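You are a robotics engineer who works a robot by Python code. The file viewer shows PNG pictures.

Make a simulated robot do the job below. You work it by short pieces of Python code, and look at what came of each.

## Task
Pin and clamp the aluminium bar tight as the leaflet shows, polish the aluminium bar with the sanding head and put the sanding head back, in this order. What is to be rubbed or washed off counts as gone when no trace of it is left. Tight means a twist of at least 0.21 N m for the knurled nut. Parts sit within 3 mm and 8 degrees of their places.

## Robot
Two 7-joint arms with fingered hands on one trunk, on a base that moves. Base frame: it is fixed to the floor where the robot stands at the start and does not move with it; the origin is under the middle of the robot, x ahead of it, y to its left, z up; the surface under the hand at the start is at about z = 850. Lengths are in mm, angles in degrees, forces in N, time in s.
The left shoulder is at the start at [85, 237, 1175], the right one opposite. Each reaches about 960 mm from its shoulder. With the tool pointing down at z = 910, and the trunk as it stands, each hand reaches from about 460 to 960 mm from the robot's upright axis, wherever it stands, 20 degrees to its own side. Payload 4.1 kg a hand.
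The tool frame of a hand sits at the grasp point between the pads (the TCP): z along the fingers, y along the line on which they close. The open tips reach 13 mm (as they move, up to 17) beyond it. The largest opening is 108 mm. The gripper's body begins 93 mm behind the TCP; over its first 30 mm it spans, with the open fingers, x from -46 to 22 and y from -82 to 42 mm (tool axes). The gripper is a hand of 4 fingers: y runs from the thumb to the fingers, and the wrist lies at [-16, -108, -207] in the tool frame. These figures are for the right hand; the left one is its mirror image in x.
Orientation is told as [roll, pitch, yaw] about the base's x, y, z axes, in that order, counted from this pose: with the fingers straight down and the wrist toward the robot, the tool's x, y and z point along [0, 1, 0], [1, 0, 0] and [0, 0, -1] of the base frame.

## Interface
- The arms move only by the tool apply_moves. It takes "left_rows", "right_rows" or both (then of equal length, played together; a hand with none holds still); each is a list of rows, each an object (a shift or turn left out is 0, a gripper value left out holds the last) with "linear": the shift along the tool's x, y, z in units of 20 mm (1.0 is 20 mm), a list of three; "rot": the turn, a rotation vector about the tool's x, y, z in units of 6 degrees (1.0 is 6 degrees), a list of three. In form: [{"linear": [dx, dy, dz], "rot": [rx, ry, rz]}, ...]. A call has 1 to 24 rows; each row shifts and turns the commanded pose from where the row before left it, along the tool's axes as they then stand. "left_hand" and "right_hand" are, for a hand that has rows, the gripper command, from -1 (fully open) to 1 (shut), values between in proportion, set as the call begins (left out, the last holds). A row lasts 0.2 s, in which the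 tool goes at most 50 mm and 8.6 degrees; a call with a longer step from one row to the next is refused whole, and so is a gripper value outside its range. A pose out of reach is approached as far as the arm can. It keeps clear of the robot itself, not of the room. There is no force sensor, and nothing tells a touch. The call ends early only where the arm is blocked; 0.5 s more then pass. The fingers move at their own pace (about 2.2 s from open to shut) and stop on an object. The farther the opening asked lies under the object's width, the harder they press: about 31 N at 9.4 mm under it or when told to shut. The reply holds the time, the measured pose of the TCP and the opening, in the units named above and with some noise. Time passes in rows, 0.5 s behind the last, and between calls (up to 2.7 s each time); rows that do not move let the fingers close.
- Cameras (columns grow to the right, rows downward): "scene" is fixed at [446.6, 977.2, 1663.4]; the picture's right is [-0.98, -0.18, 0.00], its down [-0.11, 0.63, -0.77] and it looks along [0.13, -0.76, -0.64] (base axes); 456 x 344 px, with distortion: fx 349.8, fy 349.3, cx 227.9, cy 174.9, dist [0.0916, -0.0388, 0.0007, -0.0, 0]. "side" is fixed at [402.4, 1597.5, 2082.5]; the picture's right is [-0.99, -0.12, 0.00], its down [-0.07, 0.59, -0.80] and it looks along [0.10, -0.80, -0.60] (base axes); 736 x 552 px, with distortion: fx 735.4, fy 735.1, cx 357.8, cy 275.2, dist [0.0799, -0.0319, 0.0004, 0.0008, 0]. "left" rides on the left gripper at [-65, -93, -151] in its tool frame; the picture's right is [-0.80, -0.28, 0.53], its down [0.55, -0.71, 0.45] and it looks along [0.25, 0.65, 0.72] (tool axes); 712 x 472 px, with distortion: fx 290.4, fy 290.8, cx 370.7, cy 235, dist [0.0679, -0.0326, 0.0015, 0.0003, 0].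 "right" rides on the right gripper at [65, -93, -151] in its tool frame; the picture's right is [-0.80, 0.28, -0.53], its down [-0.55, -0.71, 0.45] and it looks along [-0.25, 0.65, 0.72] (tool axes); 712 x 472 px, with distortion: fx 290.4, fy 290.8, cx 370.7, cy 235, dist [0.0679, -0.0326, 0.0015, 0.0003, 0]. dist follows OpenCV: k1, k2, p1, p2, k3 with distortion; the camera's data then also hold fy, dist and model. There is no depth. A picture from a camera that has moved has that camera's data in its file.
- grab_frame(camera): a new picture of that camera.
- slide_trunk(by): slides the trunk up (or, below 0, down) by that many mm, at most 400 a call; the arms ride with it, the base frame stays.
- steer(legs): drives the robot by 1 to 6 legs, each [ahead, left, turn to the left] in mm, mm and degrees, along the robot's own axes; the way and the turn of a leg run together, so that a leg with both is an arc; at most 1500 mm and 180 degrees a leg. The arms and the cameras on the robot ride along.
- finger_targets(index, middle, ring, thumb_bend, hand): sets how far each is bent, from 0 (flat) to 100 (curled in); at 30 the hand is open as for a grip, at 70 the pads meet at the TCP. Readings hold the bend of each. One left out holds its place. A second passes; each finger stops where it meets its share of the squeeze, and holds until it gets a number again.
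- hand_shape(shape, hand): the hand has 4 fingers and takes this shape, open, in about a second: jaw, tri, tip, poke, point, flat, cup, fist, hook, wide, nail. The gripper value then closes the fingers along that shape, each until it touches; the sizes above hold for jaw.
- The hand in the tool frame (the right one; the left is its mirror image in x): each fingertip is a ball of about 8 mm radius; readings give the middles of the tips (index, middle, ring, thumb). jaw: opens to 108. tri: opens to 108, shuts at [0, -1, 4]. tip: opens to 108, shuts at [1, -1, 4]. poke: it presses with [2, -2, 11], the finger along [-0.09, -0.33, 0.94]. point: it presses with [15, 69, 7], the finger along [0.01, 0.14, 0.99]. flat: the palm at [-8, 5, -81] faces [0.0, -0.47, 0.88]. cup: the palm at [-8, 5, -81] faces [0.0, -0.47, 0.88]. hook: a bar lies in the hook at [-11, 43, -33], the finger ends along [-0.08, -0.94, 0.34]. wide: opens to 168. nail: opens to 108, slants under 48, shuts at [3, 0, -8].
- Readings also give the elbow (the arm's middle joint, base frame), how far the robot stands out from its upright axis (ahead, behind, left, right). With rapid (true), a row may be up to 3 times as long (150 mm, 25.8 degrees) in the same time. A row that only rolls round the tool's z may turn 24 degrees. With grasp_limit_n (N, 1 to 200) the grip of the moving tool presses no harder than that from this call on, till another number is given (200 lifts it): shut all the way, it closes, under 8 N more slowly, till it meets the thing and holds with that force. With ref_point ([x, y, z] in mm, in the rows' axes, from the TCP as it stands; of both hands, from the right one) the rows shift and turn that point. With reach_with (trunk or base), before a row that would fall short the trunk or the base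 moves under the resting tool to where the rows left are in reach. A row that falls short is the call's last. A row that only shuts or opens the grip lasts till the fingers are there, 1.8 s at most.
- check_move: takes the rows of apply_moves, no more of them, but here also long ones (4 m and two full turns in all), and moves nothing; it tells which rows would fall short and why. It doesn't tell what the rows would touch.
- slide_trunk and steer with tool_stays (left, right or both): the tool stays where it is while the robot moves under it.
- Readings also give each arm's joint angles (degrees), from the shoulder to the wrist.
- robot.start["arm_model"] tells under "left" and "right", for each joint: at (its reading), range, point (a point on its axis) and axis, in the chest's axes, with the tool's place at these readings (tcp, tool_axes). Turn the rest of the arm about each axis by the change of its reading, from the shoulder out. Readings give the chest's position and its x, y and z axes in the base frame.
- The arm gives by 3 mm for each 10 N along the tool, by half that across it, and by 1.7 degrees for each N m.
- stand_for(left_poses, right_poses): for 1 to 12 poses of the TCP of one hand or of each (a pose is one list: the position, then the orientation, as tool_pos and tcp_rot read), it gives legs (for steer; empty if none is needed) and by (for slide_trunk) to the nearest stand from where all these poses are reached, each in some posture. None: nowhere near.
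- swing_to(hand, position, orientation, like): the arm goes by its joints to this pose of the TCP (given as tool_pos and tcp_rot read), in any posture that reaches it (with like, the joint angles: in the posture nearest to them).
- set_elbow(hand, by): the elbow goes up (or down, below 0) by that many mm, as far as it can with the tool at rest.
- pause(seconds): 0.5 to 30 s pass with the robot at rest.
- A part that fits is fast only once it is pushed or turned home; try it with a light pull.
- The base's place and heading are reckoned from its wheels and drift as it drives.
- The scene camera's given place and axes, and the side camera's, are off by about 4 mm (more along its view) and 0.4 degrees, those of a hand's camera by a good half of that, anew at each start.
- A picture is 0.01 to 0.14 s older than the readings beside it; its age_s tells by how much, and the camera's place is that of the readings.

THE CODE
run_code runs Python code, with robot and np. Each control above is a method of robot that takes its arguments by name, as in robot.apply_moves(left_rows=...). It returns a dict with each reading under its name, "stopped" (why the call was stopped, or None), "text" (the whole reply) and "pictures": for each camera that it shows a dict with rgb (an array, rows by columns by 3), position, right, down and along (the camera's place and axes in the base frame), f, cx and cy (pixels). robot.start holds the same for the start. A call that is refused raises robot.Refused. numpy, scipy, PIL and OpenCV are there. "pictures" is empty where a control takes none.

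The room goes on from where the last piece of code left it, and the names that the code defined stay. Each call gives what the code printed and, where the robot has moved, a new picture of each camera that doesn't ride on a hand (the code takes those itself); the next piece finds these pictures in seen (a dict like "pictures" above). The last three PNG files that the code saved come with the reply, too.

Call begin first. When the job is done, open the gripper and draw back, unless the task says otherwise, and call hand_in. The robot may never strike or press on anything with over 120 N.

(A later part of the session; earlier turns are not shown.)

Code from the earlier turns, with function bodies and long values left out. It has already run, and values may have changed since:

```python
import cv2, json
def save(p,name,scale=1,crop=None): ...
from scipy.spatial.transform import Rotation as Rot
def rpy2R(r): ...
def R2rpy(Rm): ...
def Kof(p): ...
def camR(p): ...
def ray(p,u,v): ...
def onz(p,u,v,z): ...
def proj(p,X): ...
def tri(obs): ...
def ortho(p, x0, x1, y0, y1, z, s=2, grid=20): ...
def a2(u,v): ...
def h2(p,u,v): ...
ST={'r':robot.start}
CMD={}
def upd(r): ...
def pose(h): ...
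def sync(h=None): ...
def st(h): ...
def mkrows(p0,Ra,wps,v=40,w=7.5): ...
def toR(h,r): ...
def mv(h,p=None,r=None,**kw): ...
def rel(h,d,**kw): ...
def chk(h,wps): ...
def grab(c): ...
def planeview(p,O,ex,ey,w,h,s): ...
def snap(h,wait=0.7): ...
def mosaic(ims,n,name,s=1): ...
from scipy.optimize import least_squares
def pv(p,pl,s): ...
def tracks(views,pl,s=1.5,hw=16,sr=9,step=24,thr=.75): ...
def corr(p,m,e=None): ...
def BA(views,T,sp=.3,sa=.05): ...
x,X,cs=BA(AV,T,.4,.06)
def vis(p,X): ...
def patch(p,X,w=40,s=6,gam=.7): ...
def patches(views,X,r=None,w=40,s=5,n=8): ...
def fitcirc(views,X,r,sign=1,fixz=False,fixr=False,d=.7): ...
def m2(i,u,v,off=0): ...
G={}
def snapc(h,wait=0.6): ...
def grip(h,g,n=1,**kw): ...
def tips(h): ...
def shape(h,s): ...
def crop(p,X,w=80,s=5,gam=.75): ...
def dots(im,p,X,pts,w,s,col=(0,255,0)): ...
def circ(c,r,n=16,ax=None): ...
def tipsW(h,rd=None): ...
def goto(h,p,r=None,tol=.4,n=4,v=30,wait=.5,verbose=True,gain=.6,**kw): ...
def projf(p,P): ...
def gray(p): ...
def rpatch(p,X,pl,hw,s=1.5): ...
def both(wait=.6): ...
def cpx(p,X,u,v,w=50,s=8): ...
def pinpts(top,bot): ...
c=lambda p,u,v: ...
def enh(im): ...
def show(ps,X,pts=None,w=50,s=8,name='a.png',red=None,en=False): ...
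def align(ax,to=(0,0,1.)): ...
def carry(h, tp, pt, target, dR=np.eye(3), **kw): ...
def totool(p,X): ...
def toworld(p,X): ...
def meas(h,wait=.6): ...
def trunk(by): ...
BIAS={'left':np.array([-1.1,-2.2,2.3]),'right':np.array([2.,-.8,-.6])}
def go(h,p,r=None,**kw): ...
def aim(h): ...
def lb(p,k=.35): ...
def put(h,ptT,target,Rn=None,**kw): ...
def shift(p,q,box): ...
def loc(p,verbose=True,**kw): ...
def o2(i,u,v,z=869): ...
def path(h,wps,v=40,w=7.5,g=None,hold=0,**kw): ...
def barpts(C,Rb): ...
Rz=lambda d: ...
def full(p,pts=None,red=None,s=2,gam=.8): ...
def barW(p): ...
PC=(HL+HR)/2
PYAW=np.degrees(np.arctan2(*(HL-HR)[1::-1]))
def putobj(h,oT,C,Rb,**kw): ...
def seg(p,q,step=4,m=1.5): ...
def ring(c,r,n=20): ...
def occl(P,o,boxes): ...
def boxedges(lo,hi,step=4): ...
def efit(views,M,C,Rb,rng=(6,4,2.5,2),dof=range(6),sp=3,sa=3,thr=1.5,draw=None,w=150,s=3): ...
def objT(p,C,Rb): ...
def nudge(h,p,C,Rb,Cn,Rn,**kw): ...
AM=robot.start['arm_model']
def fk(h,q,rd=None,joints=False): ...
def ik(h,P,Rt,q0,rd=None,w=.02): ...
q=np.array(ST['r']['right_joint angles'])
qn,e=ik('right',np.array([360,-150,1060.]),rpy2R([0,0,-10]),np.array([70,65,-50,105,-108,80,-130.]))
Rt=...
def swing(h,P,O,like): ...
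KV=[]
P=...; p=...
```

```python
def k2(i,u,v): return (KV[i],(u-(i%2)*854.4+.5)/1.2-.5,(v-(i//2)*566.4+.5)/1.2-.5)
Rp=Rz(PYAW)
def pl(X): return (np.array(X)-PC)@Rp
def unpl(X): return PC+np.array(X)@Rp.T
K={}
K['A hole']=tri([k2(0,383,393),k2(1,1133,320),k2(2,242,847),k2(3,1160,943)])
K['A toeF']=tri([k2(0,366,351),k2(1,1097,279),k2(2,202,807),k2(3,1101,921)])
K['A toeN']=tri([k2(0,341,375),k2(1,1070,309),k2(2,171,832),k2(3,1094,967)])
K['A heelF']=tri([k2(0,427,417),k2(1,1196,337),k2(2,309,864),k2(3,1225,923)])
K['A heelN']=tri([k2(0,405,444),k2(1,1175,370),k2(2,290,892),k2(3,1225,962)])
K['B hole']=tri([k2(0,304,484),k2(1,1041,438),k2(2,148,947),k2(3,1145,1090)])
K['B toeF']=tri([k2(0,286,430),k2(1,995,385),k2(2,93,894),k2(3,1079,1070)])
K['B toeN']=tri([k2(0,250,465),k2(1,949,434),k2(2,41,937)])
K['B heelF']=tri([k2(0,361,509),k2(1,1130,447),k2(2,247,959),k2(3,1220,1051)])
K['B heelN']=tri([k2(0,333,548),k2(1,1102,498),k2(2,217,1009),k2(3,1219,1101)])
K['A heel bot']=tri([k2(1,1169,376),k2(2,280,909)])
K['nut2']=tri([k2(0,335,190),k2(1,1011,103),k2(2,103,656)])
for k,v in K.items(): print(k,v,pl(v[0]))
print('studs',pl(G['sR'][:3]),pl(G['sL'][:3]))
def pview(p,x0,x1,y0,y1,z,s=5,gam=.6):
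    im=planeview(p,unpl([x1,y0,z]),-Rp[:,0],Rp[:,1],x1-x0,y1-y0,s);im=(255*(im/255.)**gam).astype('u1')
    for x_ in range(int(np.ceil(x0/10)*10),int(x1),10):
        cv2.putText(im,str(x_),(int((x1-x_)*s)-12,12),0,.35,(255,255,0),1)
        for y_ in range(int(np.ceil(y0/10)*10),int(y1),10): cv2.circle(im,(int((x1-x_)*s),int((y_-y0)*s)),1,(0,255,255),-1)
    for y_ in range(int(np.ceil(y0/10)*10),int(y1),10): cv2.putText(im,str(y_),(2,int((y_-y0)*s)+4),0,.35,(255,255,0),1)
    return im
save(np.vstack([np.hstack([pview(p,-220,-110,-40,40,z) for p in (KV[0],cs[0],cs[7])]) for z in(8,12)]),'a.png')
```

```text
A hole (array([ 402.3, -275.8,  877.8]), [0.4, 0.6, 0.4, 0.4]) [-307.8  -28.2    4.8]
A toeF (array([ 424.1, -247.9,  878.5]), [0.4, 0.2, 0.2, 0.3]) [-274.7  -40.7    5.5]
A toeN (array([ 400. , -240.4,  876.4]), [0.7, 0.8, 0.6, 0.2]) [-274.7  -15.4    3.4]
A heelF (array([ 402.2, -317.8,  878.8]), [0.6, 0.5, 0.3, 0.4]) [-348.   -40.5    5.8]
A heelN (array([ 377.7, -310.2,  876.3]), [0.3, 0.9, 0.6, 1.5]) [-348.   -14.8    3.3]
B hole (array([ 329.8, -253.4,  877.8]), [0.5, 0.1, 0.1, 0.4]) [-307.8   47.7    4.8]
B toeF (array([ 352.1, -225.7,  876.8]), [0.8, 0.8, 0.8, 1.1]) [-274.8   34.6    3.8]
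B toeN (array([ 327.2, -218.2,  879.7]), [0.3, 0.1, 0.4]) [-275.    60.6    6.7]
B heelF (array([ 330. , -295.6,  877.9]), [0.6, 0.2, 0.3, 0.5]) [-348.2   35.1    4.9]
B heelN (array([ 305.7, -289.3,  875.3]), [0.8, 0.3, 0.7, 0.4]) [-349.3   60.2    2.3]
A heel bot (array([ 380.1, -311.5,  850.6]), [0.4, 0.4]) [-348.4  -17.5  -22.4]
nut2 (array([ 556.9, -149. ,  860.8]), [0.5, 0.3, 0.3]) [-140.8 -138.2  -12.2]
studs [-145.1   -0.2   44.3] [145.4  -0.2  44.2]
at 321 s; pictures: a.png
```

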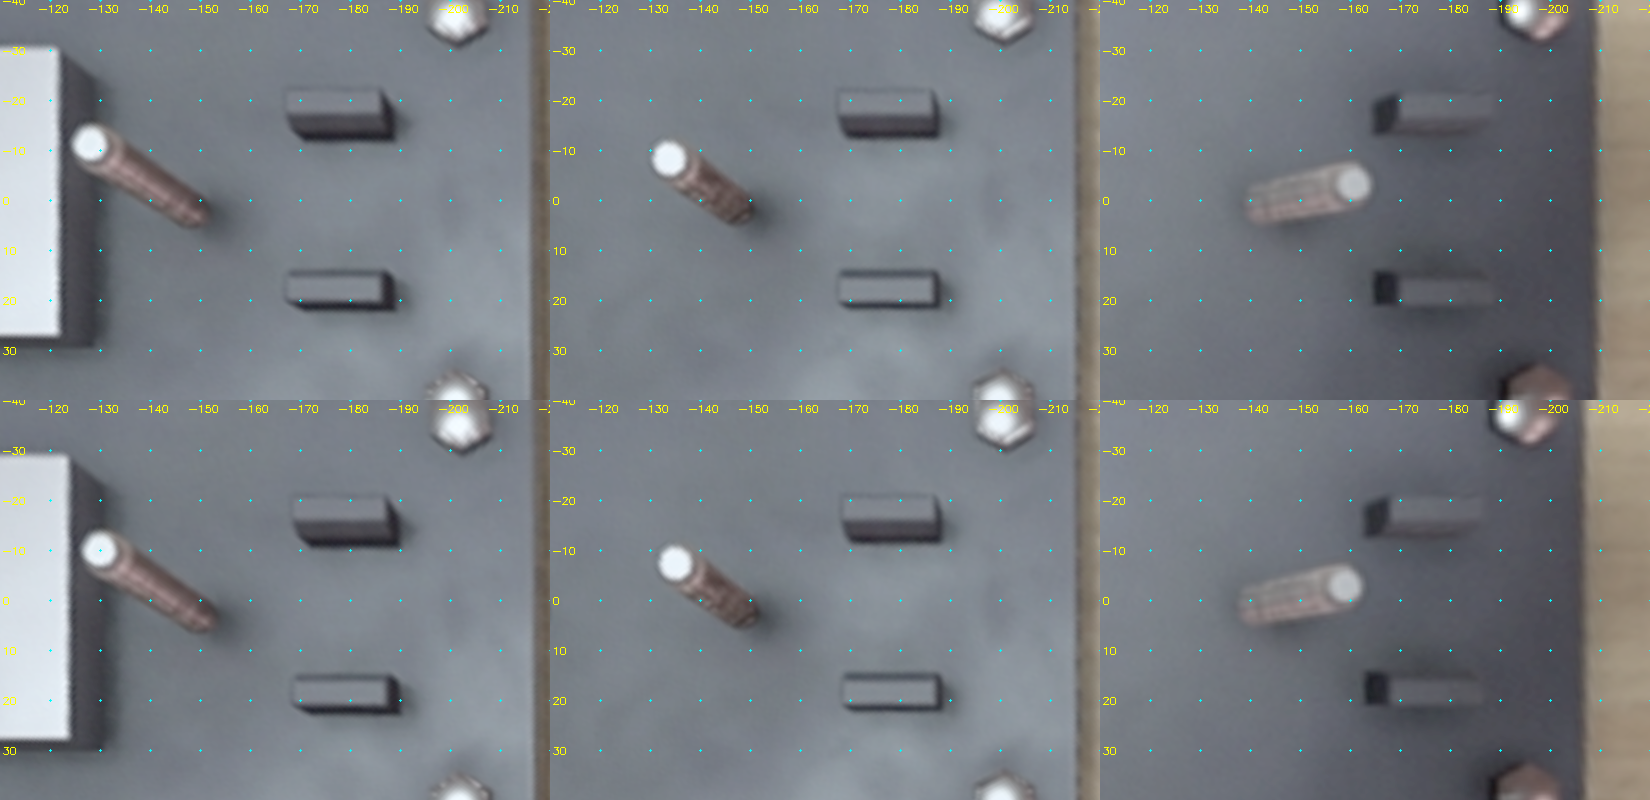

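```python
clM={'B':[([-40.3,-12.8,16],[33,12.8,26]),([-40.3,-12.8,0],[-29,12.8,20])],'E':[]}
for s in(-1,1):
    clM['E']+=seg([-40.3,s*12.8,26],[33,s*12.8,26],2.5)+seg([-29,s*12.8,16],[33,s*12.8,16],3)+seg([33,s*12.8,16],[33,s*12.8,26],3)+seg([-40.3,s*12.8,0],[-40.3,s*12.8,26],3)+seg([-29,s*12.8,0],[-29,s*12.8,16],3)+seg([-40.3,s*12.8,0],[-29,s*12.8,0],3)
for x_,z_ in[(33,26),(33,16),(-40.3,26),(-40.3,0),(-29,0)]: clM['E']+=seg([x_,-12.8,z_],[x_,12.8,z_],2.5)
clM['E']+=ring([0,0,26],5,20)
CA=efit(KV,clM,unpl([-307.8,-28,-21.5]),Rp,draw='a.png',w=70,s=3)
CB=efit(KV,clM,unpl([-307.8,47.6,-21.5]),Rp,draw='b.png',w=70,s=3)
print(fitcirc(KV,CA[0]+[0,0,26],5),fitcirc(KV,CB[0]+[0,0,26],5))
shape('right','tri');grip('right',.15,2);tips('right')
GA=CA[0]+CA[1]@[-4,0,0];GA[2]=876
go('right',GA+[0,0,70],[0,0,PYAW-90])
go('left',[470,0,1000],[0,-12,-50]);st('left')
go('right',GA+[0,0,25],v=15);a,b=both();lb(b,.7);lb(a,.7)
def mpts(M,C,Rb): return np.array([e[0] for e in M['E']])@Rb.T+C
show([a,b],GA,mpts(clM,*CA),w=80,s=5,name='c.png',red=tipsW('right'))
```

```text
efit d [ 0.3  0.5  1.3 -0.  -0.6  0.2] C [ 402.5 -275.3  852.8] rpy [-0.55, -0.14, 72.96] n [146, 134, 150, 148] med 0.25
efit d [ 0.4  0.4  1.3 -0.4 -1.4  0.1] C [ 330.4 -252.9  852.8] rpy [-1.5, -0.05, 72.87] n [148, 134, 142, 134] med 0.3
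(array([ 401.8, -275.6,  880.2,    5.3]), np.float64(0.8)) (array([ 329.6, -253.6,  877.8,    5.7]), np.float64(0.86))
right w 105.5 bend [30.0, 30.0, 93.0, 31.0] tips [[10.5, 61.6, 3.9], [-9.8, 61.3, 3.8], [-27.1, -8.1, -56.0], [-7.3, -61.1, 1.8]]
right w 46.9 bend [53.0, 53.0, 95.0, 52.0] tips [[9.4, 30.4, 3.9], [-9.2, 30.3, 4.2], [-26.6, -7.7, -58.8], [-2.6, -30.5, 3.6]]
left t 327.0 pos [468.7, -2.0, 999.6] rot [0.3, -11.9, -50.2] w 84.5 bend [39.0, 39.0, 39.0, 38.0] | cmd [472.7   0.9 999.3] [  0. -12. -50.] 
   q [63.3, 45.6, -61.0, 128.8, 37.0, -73.4, 61.4] elb [405.8, 453.1, 1095.9]
loc left tcp [467.9  -2.  999.7] [  0.1 -12.  -50. ] true-cmd [-4.9 -2.9  0.4] true-read [-0.4 -0.6 -0.6]
loc right tcp [ 401.  -278.7  901.1] [  0.    0.2 -17.3] true-cmd [ 0.9 -0.   0.5] true-read [ 0.9 -0.6  0.3]
  true-cmd [ 0.9 -0.   0.5] bias [ 1.  -0.2  0.5]
  true-cmd [-4.9 -2.9  0.4] bias [-4.2 -2.3  0.5]
at 329 s; pictures: scene, side, a.png, b.png, c.png
```

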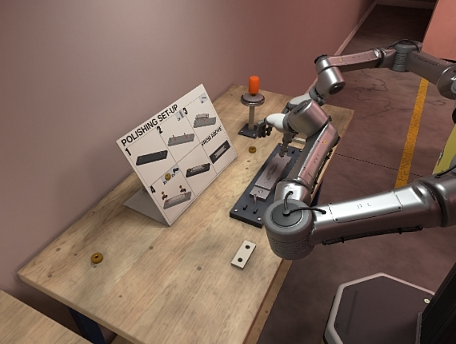

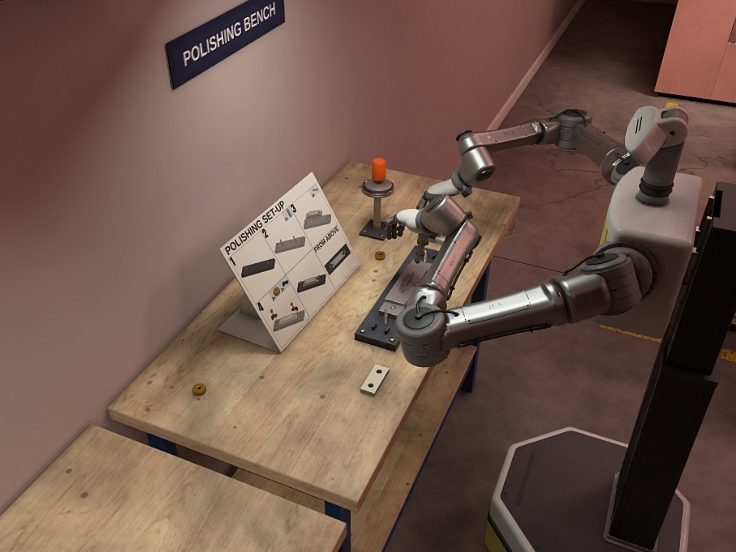

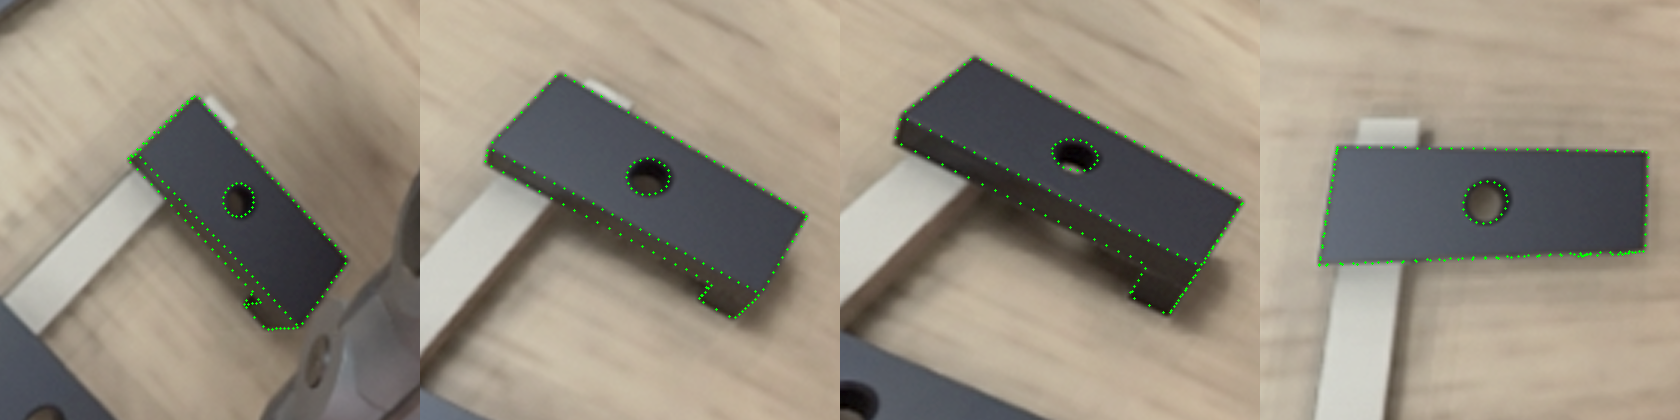

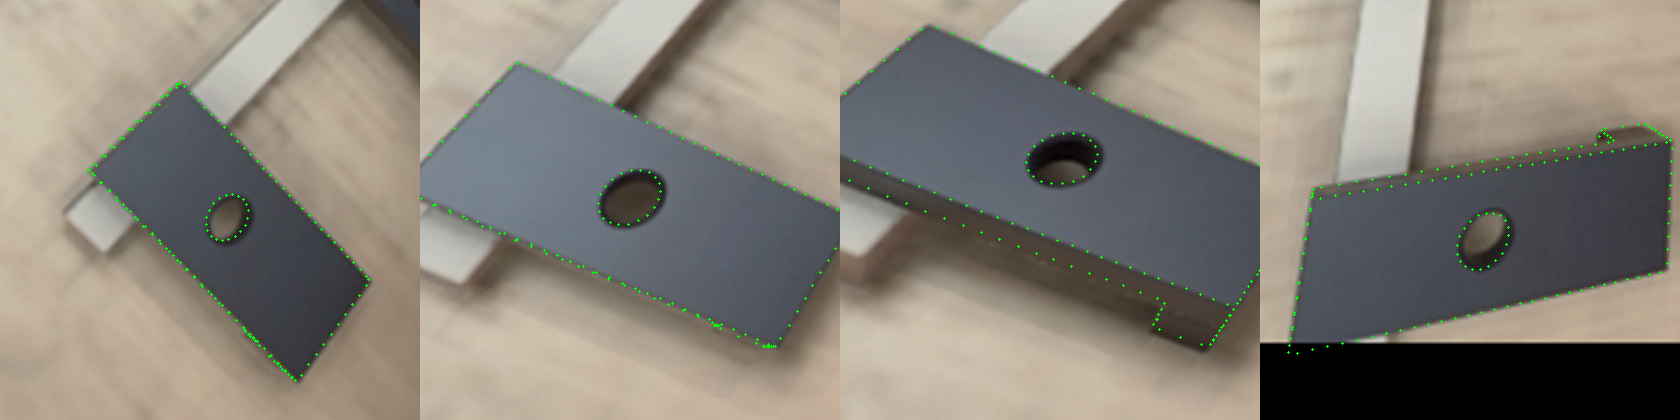

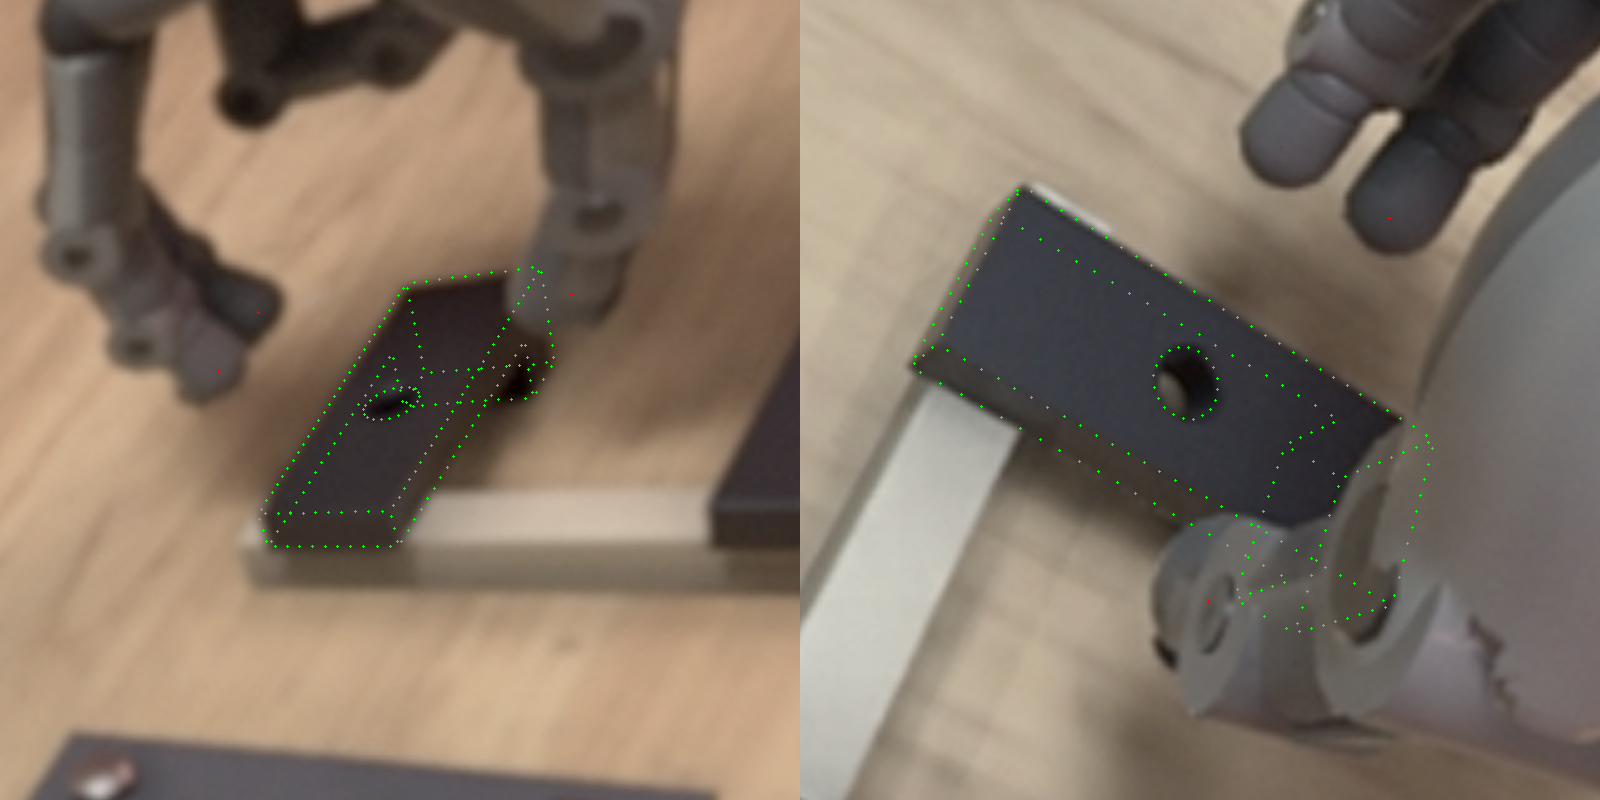

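```python
clM['E']=clM['E'][:-20]+ring([0,0,26],5.4,24)
GA[2]=876.5
go('right',GA,v=8);b=meas('right');print(b['tp'],GA)
grip('right',1,3,grasp_limit_n=14);upd(robot.pause(seconds=1));tips('right')
a,b=both();Cc,Rc=efit([a,b],clM,*CA,rng=(4,3,2));clT=objT(b,Cc,Rc)
rel('right',[0,0,25],v=6);tips('right')
def objW(p,oT): return toworld(p,oT[0]),p['tR']@oT[1]
a,b=both();Cc,Rc=efit([a,b],clM,*objW(b,clT),draw='a.png',w=80,s=5)
```

```text
[ 401.8 -278.9  876.7] [ 401.3 -279.1  876.5]
right w 20.6 bend [63.0, 64.0, 100.0, 61.0] tips [[9.0, 16.1, 4.5], [-10.2, 16.8, 3.8], [-26.5, -4.0, -71.9], [-0.9, -19.3, 2.7]]
loc left tcp [467.8  -2.1 999.7] [  0.1 -12.  -49.9] true-cmd [-4.9 -3.   0.4] true-read [-0.4 -0.7 -0.6]
loc right tcp [ 401.7 -278.8  877.1] [  0.1   0.2 -17.3] true-cmd [1.4 0.2 1.1] true-read [ 0.4 -0.3  0.1]
efit d [-0.4  0.7 -0.4  0.1 -0.1  1.2] C [ 402.1 -274.6  852.4] rpy [-0.67, -0.25, 74.16] n [128, 122] med 0.31
right w 20.6 bend [63.0, 63.0, 100.0, 61.0] tips [[9.2, 15.6, 5.2], [-10.2, 16.8, 3.8], [-26.5, -4.0, -71.9], [-0.9, -19.3, 2.7]]
loc left tcp [468.   -2.2 999.9] [  0.1 -11.9 -49.9] true-cmd [-4.8 -3.1  0.6] true-read [-0.3 -0.7 -0.4]
loc right tcp [ 402.3 -278.9  901.3] [  0.1   0.2 -17.3] true-cmd [2.  0.1 0.3] true-read [ 0.2 -0.3 -0.5]
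efit d [-0.1 -0.  -0.5  0.5  0.8 -0.3] C [ 402.6 -274.8  876.1] rpy [0.23, -0.51, 73.82] n [133, 118] med 0.3
at 337 s; pictures: scene, side, a.png
```

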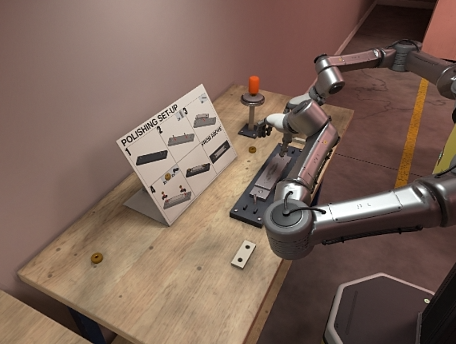

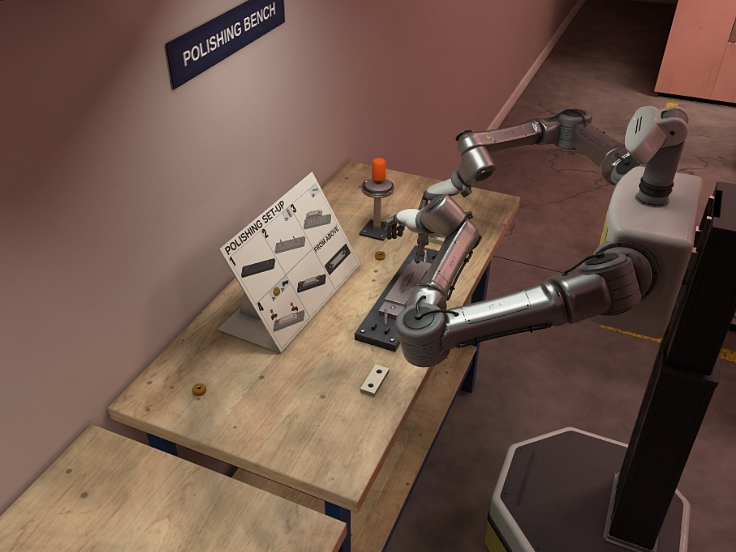

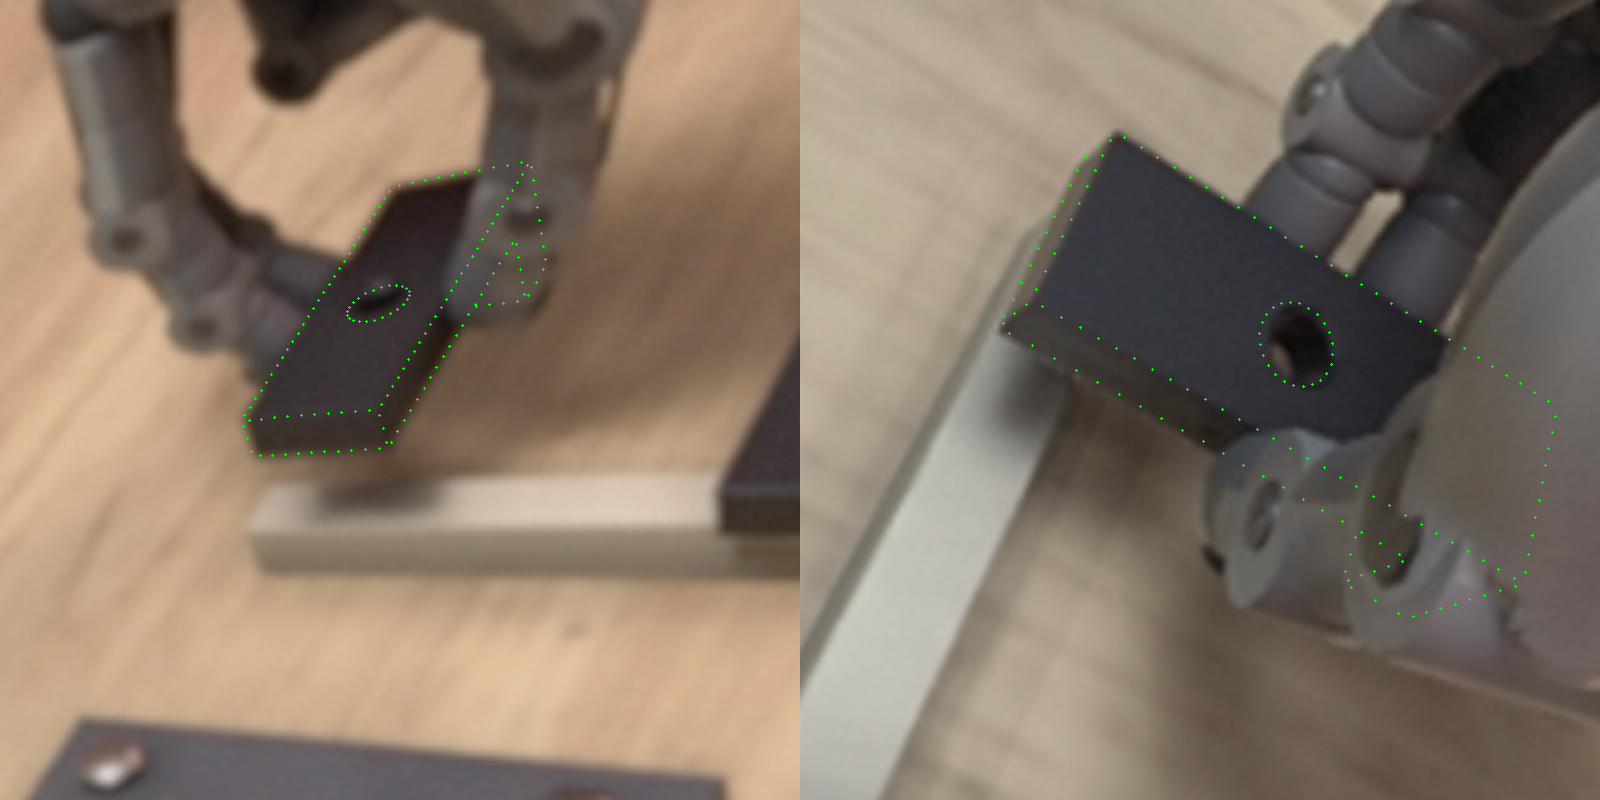

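```python
SR=np.array([423.8,-112.1,873.]);SL=np.array([509.9,165.3,873.])
clT=objT(b,Cc,Rc)
go('left',[490,90,985],[0,-12,-55])
rel('right',[0,0,45],v=15)
putobj('right',clT,SR+[0,0,48],Rp,v=20)
putobj('right',clT,SR+[0,0,33],Rp,v=6)
a,b=both();lb(b,.6);Cc,Rc=efit([a,b],clM,*objW(b,clT),thr=1.);print(Cc-SR)
def vispts(p,M,C,Rb):
    P0=np.array([e[0] for e in M['E']]);return P0[~occl(P0,(p['position']-C)@Rb,M['B'])]@Rb.T+C
def showm(ps,M,C,Rb,red=None,w=80,s=5,name='a.png',dz=20,en=True):
    out=[]
    for p in ps:
        X=C+[0,0,dz];im=crop(p,X,w,s)
        if en: im=enh(im)
        dots(im,p,X,vispts(p,M,C,Rb),w,s)
        if red is not None: dots(im,p,X,red,w,s,(255,0,0))
        out.append(im)
    save(np.hstack(out),name)
def studpts(S): return np.r_[circ(S+[0,0,44.3],3),circ(S,4)]
showm([a,b],clM,Cc,Rc,studpts(SR))
```

```text
loc left tcp [492.4  90.5 986.6] [ -0.1 -12.2 -55. ] true-cmd [-1.8 -1.8  2.1] true-read [1.  0.  0.7]
loc right tcp [ 422.2 -116.3  931.1] [ -0.4   0.  -18.3] true-cmd [-0.3 -0.5  0.3] true-read [0.1 1.2 0.4]
  true-cmd [-0.3 -0.5  0.3] bias [ 0.2 -0.4  0.4]
efit d [-0.7  1.3  0.4  2.1  0.4  0.8] C [ 421.8 -111.1  906.3] rpy [1.07, -1.86, 73.59] n [135, 107] med 0.27
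[-2.   1.  33.3]
at 344 s; pictures: scene, side, a.png
```

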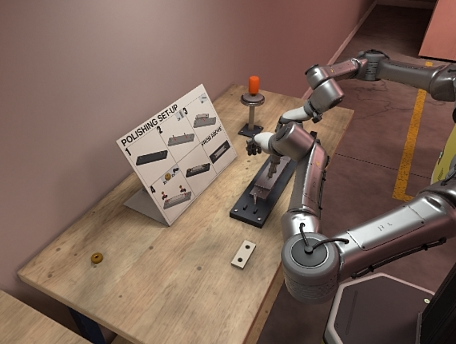

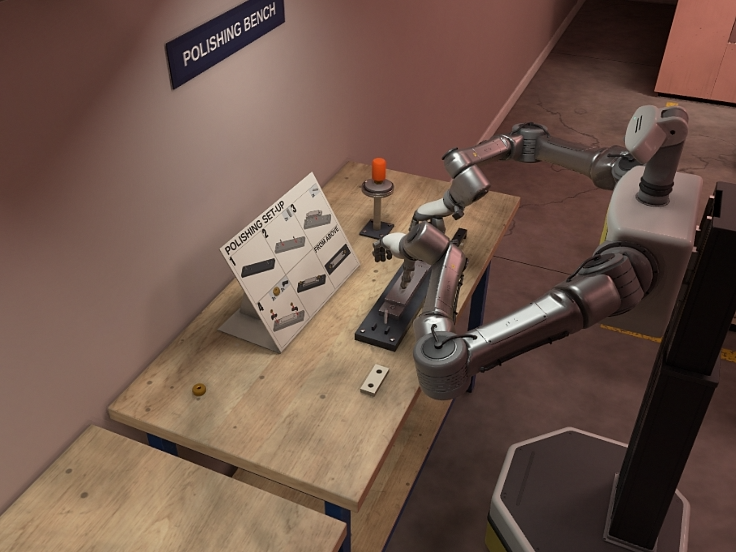

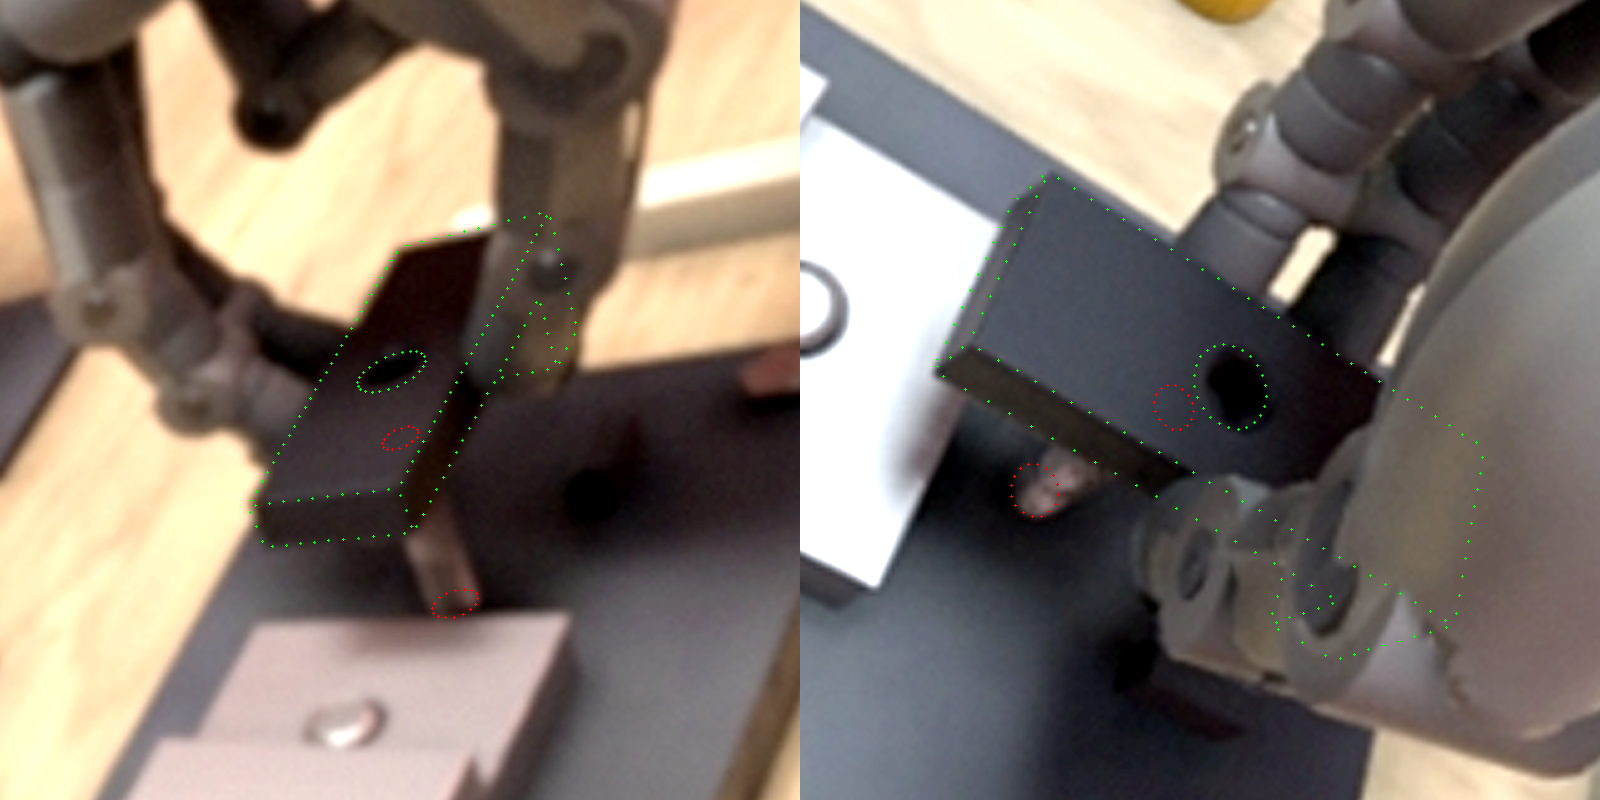

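```python
clT=objT(b,Cc,Rc)
nudge('right',b,Cc,Rc,SR+[0,0,31],Rp,v=3)
a,b=both();Cc,Rc=efit([a,b],clM,*objW(b,clT),thr=1.,rng=(3,2,2));print(Cc-SR,Cc+Rc@[0,0,16]-SR);clT=objT(b,Cc,Rc)
e=SR-(Cc+Rc@[0,0,16])
if np.hypot(*e[:2])<1.6:
    rel('right',[e[0]*.8,e[1]*.8,0]);rel('right',[0,0,-12],v=1.5)
    a,b=both();Cc,Rc=efit([a,b],clM,*objW(b,clT),thr=1.);print(Cc-SR)
showm([a,b],clM,Cc,Rc,studpts(SR))
```

```text
loc left tcp [492.5  90.6 986.5] [ -0.1 -12.2 -55. ] true-cmd [-1.7 -1.8  2. ] true-read [ 1.1 -0.   0.6]
loc right tcp [ 424.7 -115.8  929.7] [ -2.3  -0.9 -19.2] true-cmd [0.5 0.1 1. ] true-read [-0.1 -1.2  0.5]
efit d [ 0.5 -0.3 -0.4 -0.2 -0.7 -0.4] C [ 425.1 -111.8  904.3] rpy [-0.57, 0.03, 72.33] n [128, 114] med 0.28
[ 1.3  0.3 31.3] [ 1.1  0.3 47.3]
loc left tcp [492.5  90.7 986.5] [ -0.1 -12.2 -55. ] true-cmd [-1.7 -1.6  2.1] true-read [ 1.  -0.   0.7]
loc right tcp [ 423.7 -116.3  916.9] [ -2.4  -0.9 -19.2] true-cmd [ 0.5 -0.1  0.2] true-read [0.  0.4 0.2]
efit d [-0.5  0.7  0.4  0.4  0.8  0.1] C [ 423.6 -111.7  891.9] rpy [0.27, -0.05, 72.44] n [116, 111] med 0.29
[-0.2  0.4 18.9]
at 349 s; pictures: scene, side, a.png
```

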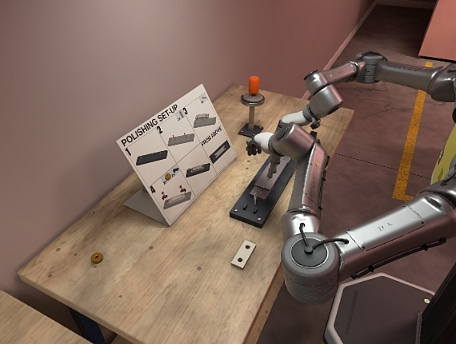

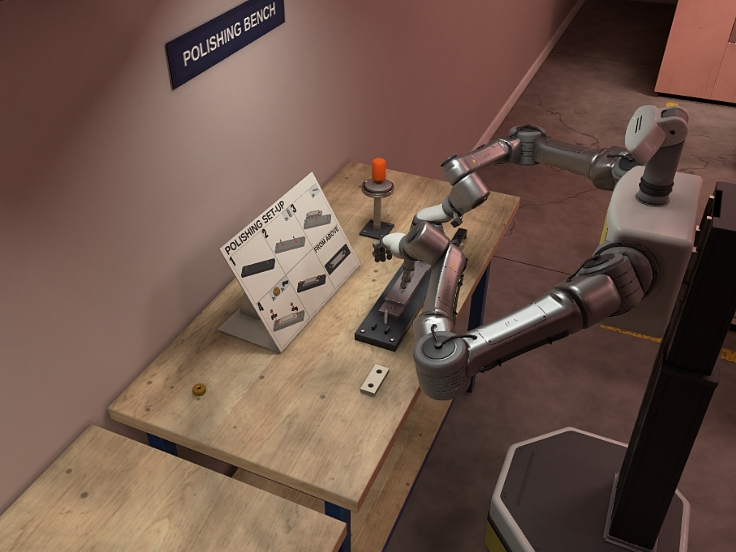

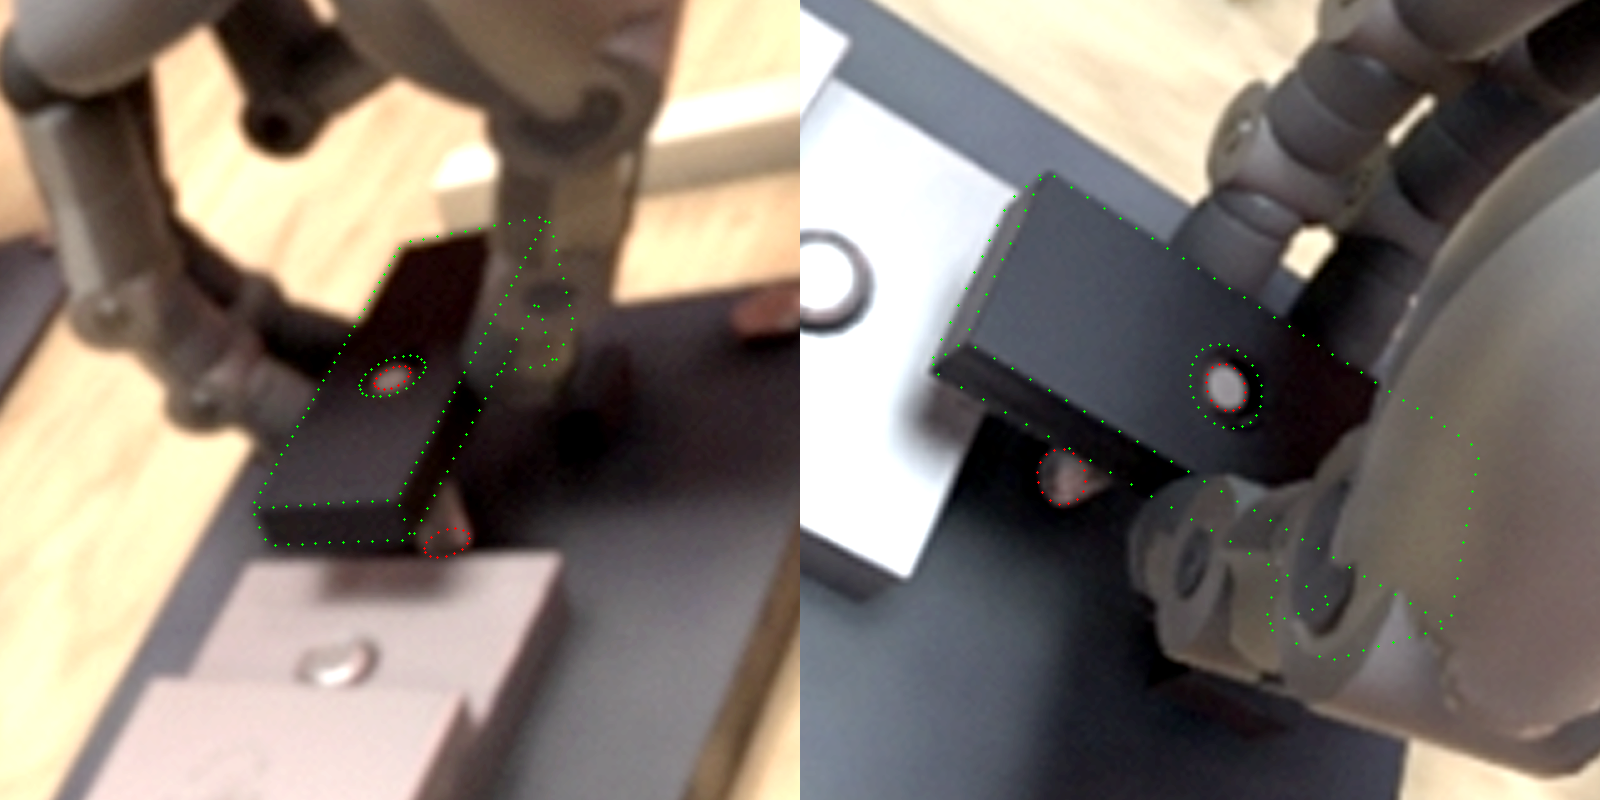

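```python
clT=objT(b,Cc,Rc)
rel('right',[0,0,-14],v=2)
a,b=both();Cc,Rc=efit([a,b],clM,*objW(b,clT),thr=1.);print(Cc-SR);clT=objT(b,Cc,Rc)
rel('right',[0,0,-(Cc[2]-873)-1.2],v=1.5)
a,b=both();Cc,Rc=efit([a,b],clM,*objW(b,clT),thr=1.);print(Cc-SR)
grip('right',.15,2);upd(robot.pause(seconds=.5));tips('right')
rel('right',[0,0,50],v=10)
a,b=both();Cc,Rc=efit([a,b],clM,Cc,Rc,thr=1.);print(Cc-SR)
showm([a,b],clM,Cc,Rc,studpts(SR))
chk('right',[([340,-250,960],[0,0,-17]),([335,-255,960],[0,0,-107]),([329,-257,960],[0,0,-197.2]),([329,-257,876],[0,0,-197.2])])
q=np.array(ST['r']['right_joint angles'])
for yaw in range(-17,-200,-30):
    q,e=ik('right',np.array([329,-257,930.]),rpy2R([0,0,yaw]),q);print(yaw,q,round(e,1),fk('right',q,joints=True)[2][[3,5]].tolist() if yaw<-190 else '')
```

```text
loc left tcp [492.5  90.6 986.5] [ -0.1 -12.2 -55. ] true-cmd [-1.8 -1.7  2.1] true-read [ 1.1 -0.1  0.6]
loc right tcp [ 424.1 -116.1  902.5] [ -2.4  -0.9 -19.2] true-cmd [ 0.8  0.1 -0.1] true-read [0.7 0.2 0.2]
efit d [-0.9 -0.2  0.  -0.3  1.5  0.2] C [ 423.  -111.7  877.6] rpy [1.59, 0.69, 72.6] n [116, 104] med 0.33
[-0.8  0.4  4.6]
loc left tcp [492.1  90.6 986.6] [ -0.  -12.2 -55. ] true-cmd [-2.1 -1.7  2.2] true-read [ 1.  -0.   0.6]
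loc right tcp [ 424.6 -116.3  899. ] [ -2.4  -0.9 -19.2] true-cmd [ 1.3 -0.1  2.1] true-read [ 1.  -0.2  1. ]
efit d [-0.4 -0.3  2.  -1.9 -0.1 -0.5] C [ 423.1 -112.1  876.1] rpy [0.88, 2.42, 72.07] n [125, 106] med 0.27
[-0.7  0.   3.1]
right w 46.6 bend [53.0, 53.0, 95.0, 52.0] tips [[9.9, 30.2, 3.5], [-9.7, 30.9, 4.0], [-26.6, -7.6, -59.4], [-2.8, -31.2, 3.1]]
loc left tcp [492.3  90.6 986.6] [ -0.1 -12.2 -55.1] true-cmd [-1.9 -1.7  2.1] true-read [ 1.  -0.   0.7]
loc right tcp [ 425.2 -115.8  947.7] [ -2.4  -0.9 -19.2] true-cmd [1.9 0.4 0.8] true-read [-0.6  1.6  0.2]
efit d [ 1.2  0.1 -1.5  1.6 -1.7  0.6] C [ 424.3 -112.   874.6] rpy [-0.23, 0.35, 72.66] n [137, 125] med 0.22
[0.5 0.1 1.6]
every row is in reach
right fingertips at the last pose, as now bent (base frame): [[298.0, -258.0, 872.0], [303.0, -238.0, 872.0], [345.0, -233.0, 936.0], [360.0, -263.0, 873.0]]
-17 [  55.2   78.9  -52.5  123.3 -122.7   70.  -117.4] 0.0 
-47 [  59.4   69.5  -53.1  123.8 -128.9   96.7  -87.8] 0.0 
-77 [  67.8   62.1  -61.8  116.4 -123.4  113.   -59.3] 0.0 
-107 [  81.    58.2  -80.   104.2 -105.4  113.   -29.9] 0.0 
-137 [ 83.8  55.5 -86.3  92.2 -89.3 113.   -7.7] 0.0 
-167 [ 80.8  55.3 -84.9  82.8 -76.1 112.7  13.8] 0.0 
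-197 [ 77.4  58.  -83.2  78.1 -63.8 106.9  35.8] 0.0 [[135.73000267867536, -403.20435162608095, 1188.8500547660894], [437.30701591287544, -273.22770244187967, 1136.942117669212]]
at 357 s; pictures: scene, side, a.png
```

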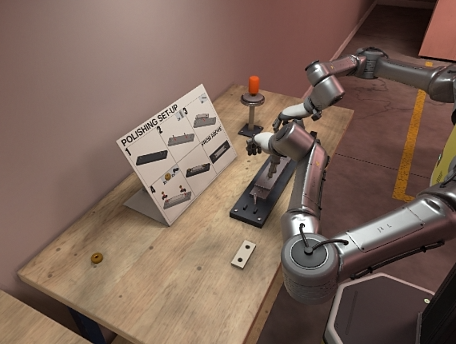

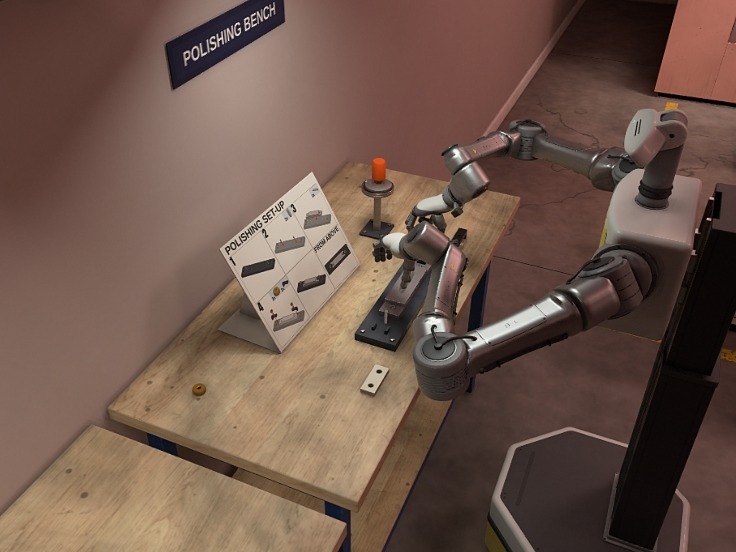

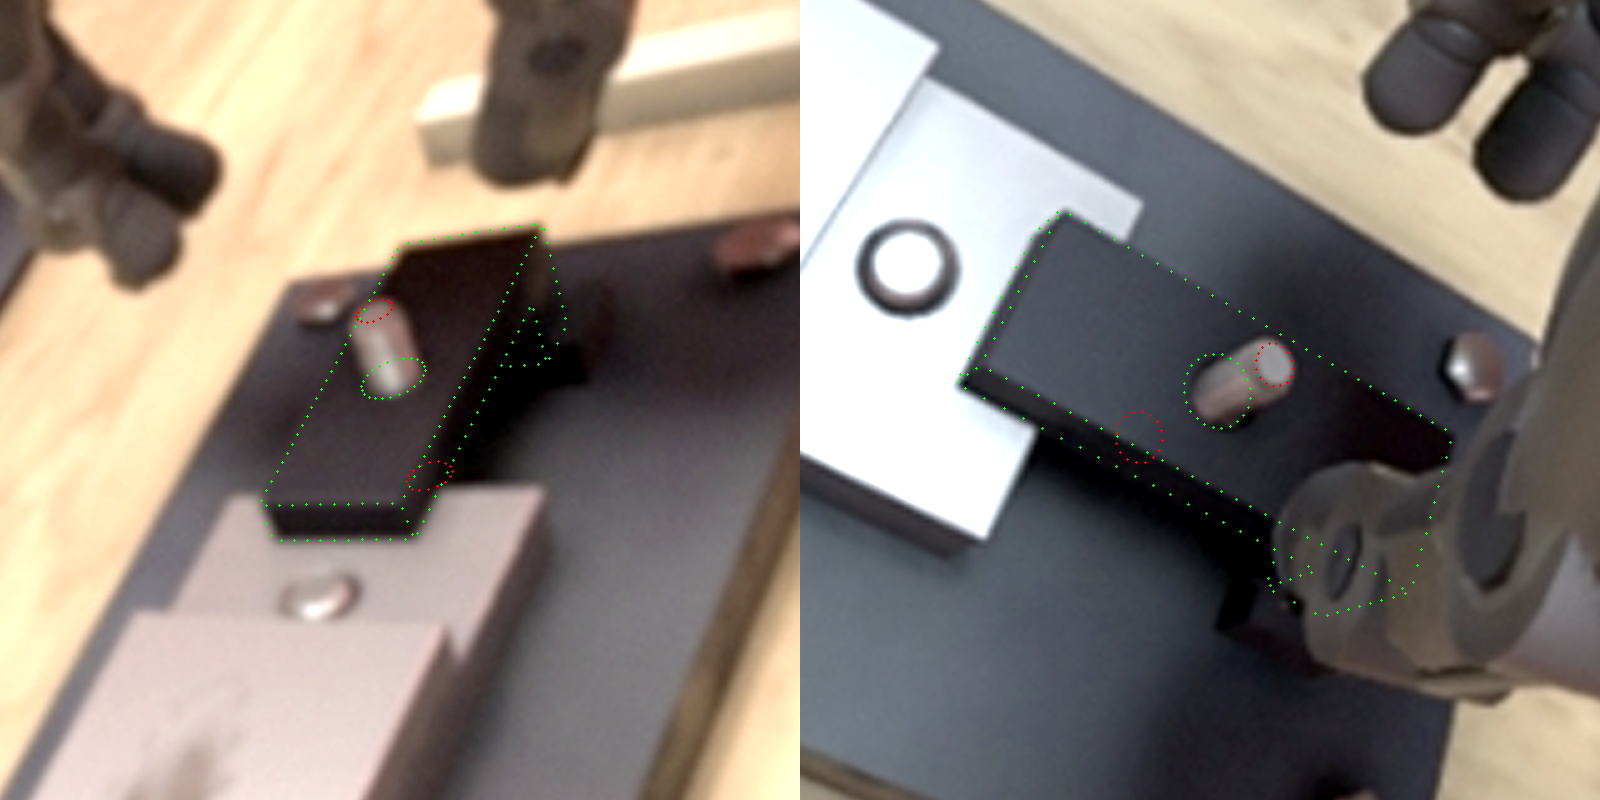

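```python
GB=CB[0]+CB[1]@[-4,0,0];GB[2]=876.3
path('right',[(np.array([335,-250,960.]),[0,0,-17]),(np.array([335,-252,960.]),[0,0,-107]),(GB+[0,0,80]-BIAS['right'],[0,0,PYAW-270])],w=6);st('right')
go('right',GB+[0,0,25],v=15);a,b=both();lb(b,.8)
Cc,Rc=efit([a,b],clM,*CB,thr=1.,rng=(4,3,2))
showm([a,b],clM,Cc,Rc,tipsW('right'),en=False)
```

```text
right t 365.3 pos [331.1, -256.1, 955.6] rot [-0.1, -0.2, 162.5] w 46.6 bend [53.0, 53.0, 95.0, 52.0] | cmd [ 329.  -256.4  955.9] [  0.    0.  162.8] 
   q [94.3, 59.3, -108.6, 80.9, -49.8, 96.9, 30.0] elb [140.9, -389.1, 1275.4]
loc left tcp [492.3  90.2 986.6] [ -0.  -12.2 -55. ] true-cmd [-1.9 -2.1  2.1] true-read [ 1.1 -0.1  0.6]
loc: few 4
loc right tcp [ 329.8 -255.9  900. ] [ -0.   -0.2 162.6] true-cmd [ 0.8  0.5 -0.9] true-read [0. 0. 0.]
  true-cmd [ 0.8  0.5 -0.9] bias [ 0.7  0.4 -0.6]
efit d [-1.1 -0.3  0.4 -0.2  2.  -0.3] C [ 329.3 -253.2  853.2] rpy [0.32, 0.77, 72.56] n [150, 141] med 0.33
at 367 s; pictures: scene, side, a.png
```

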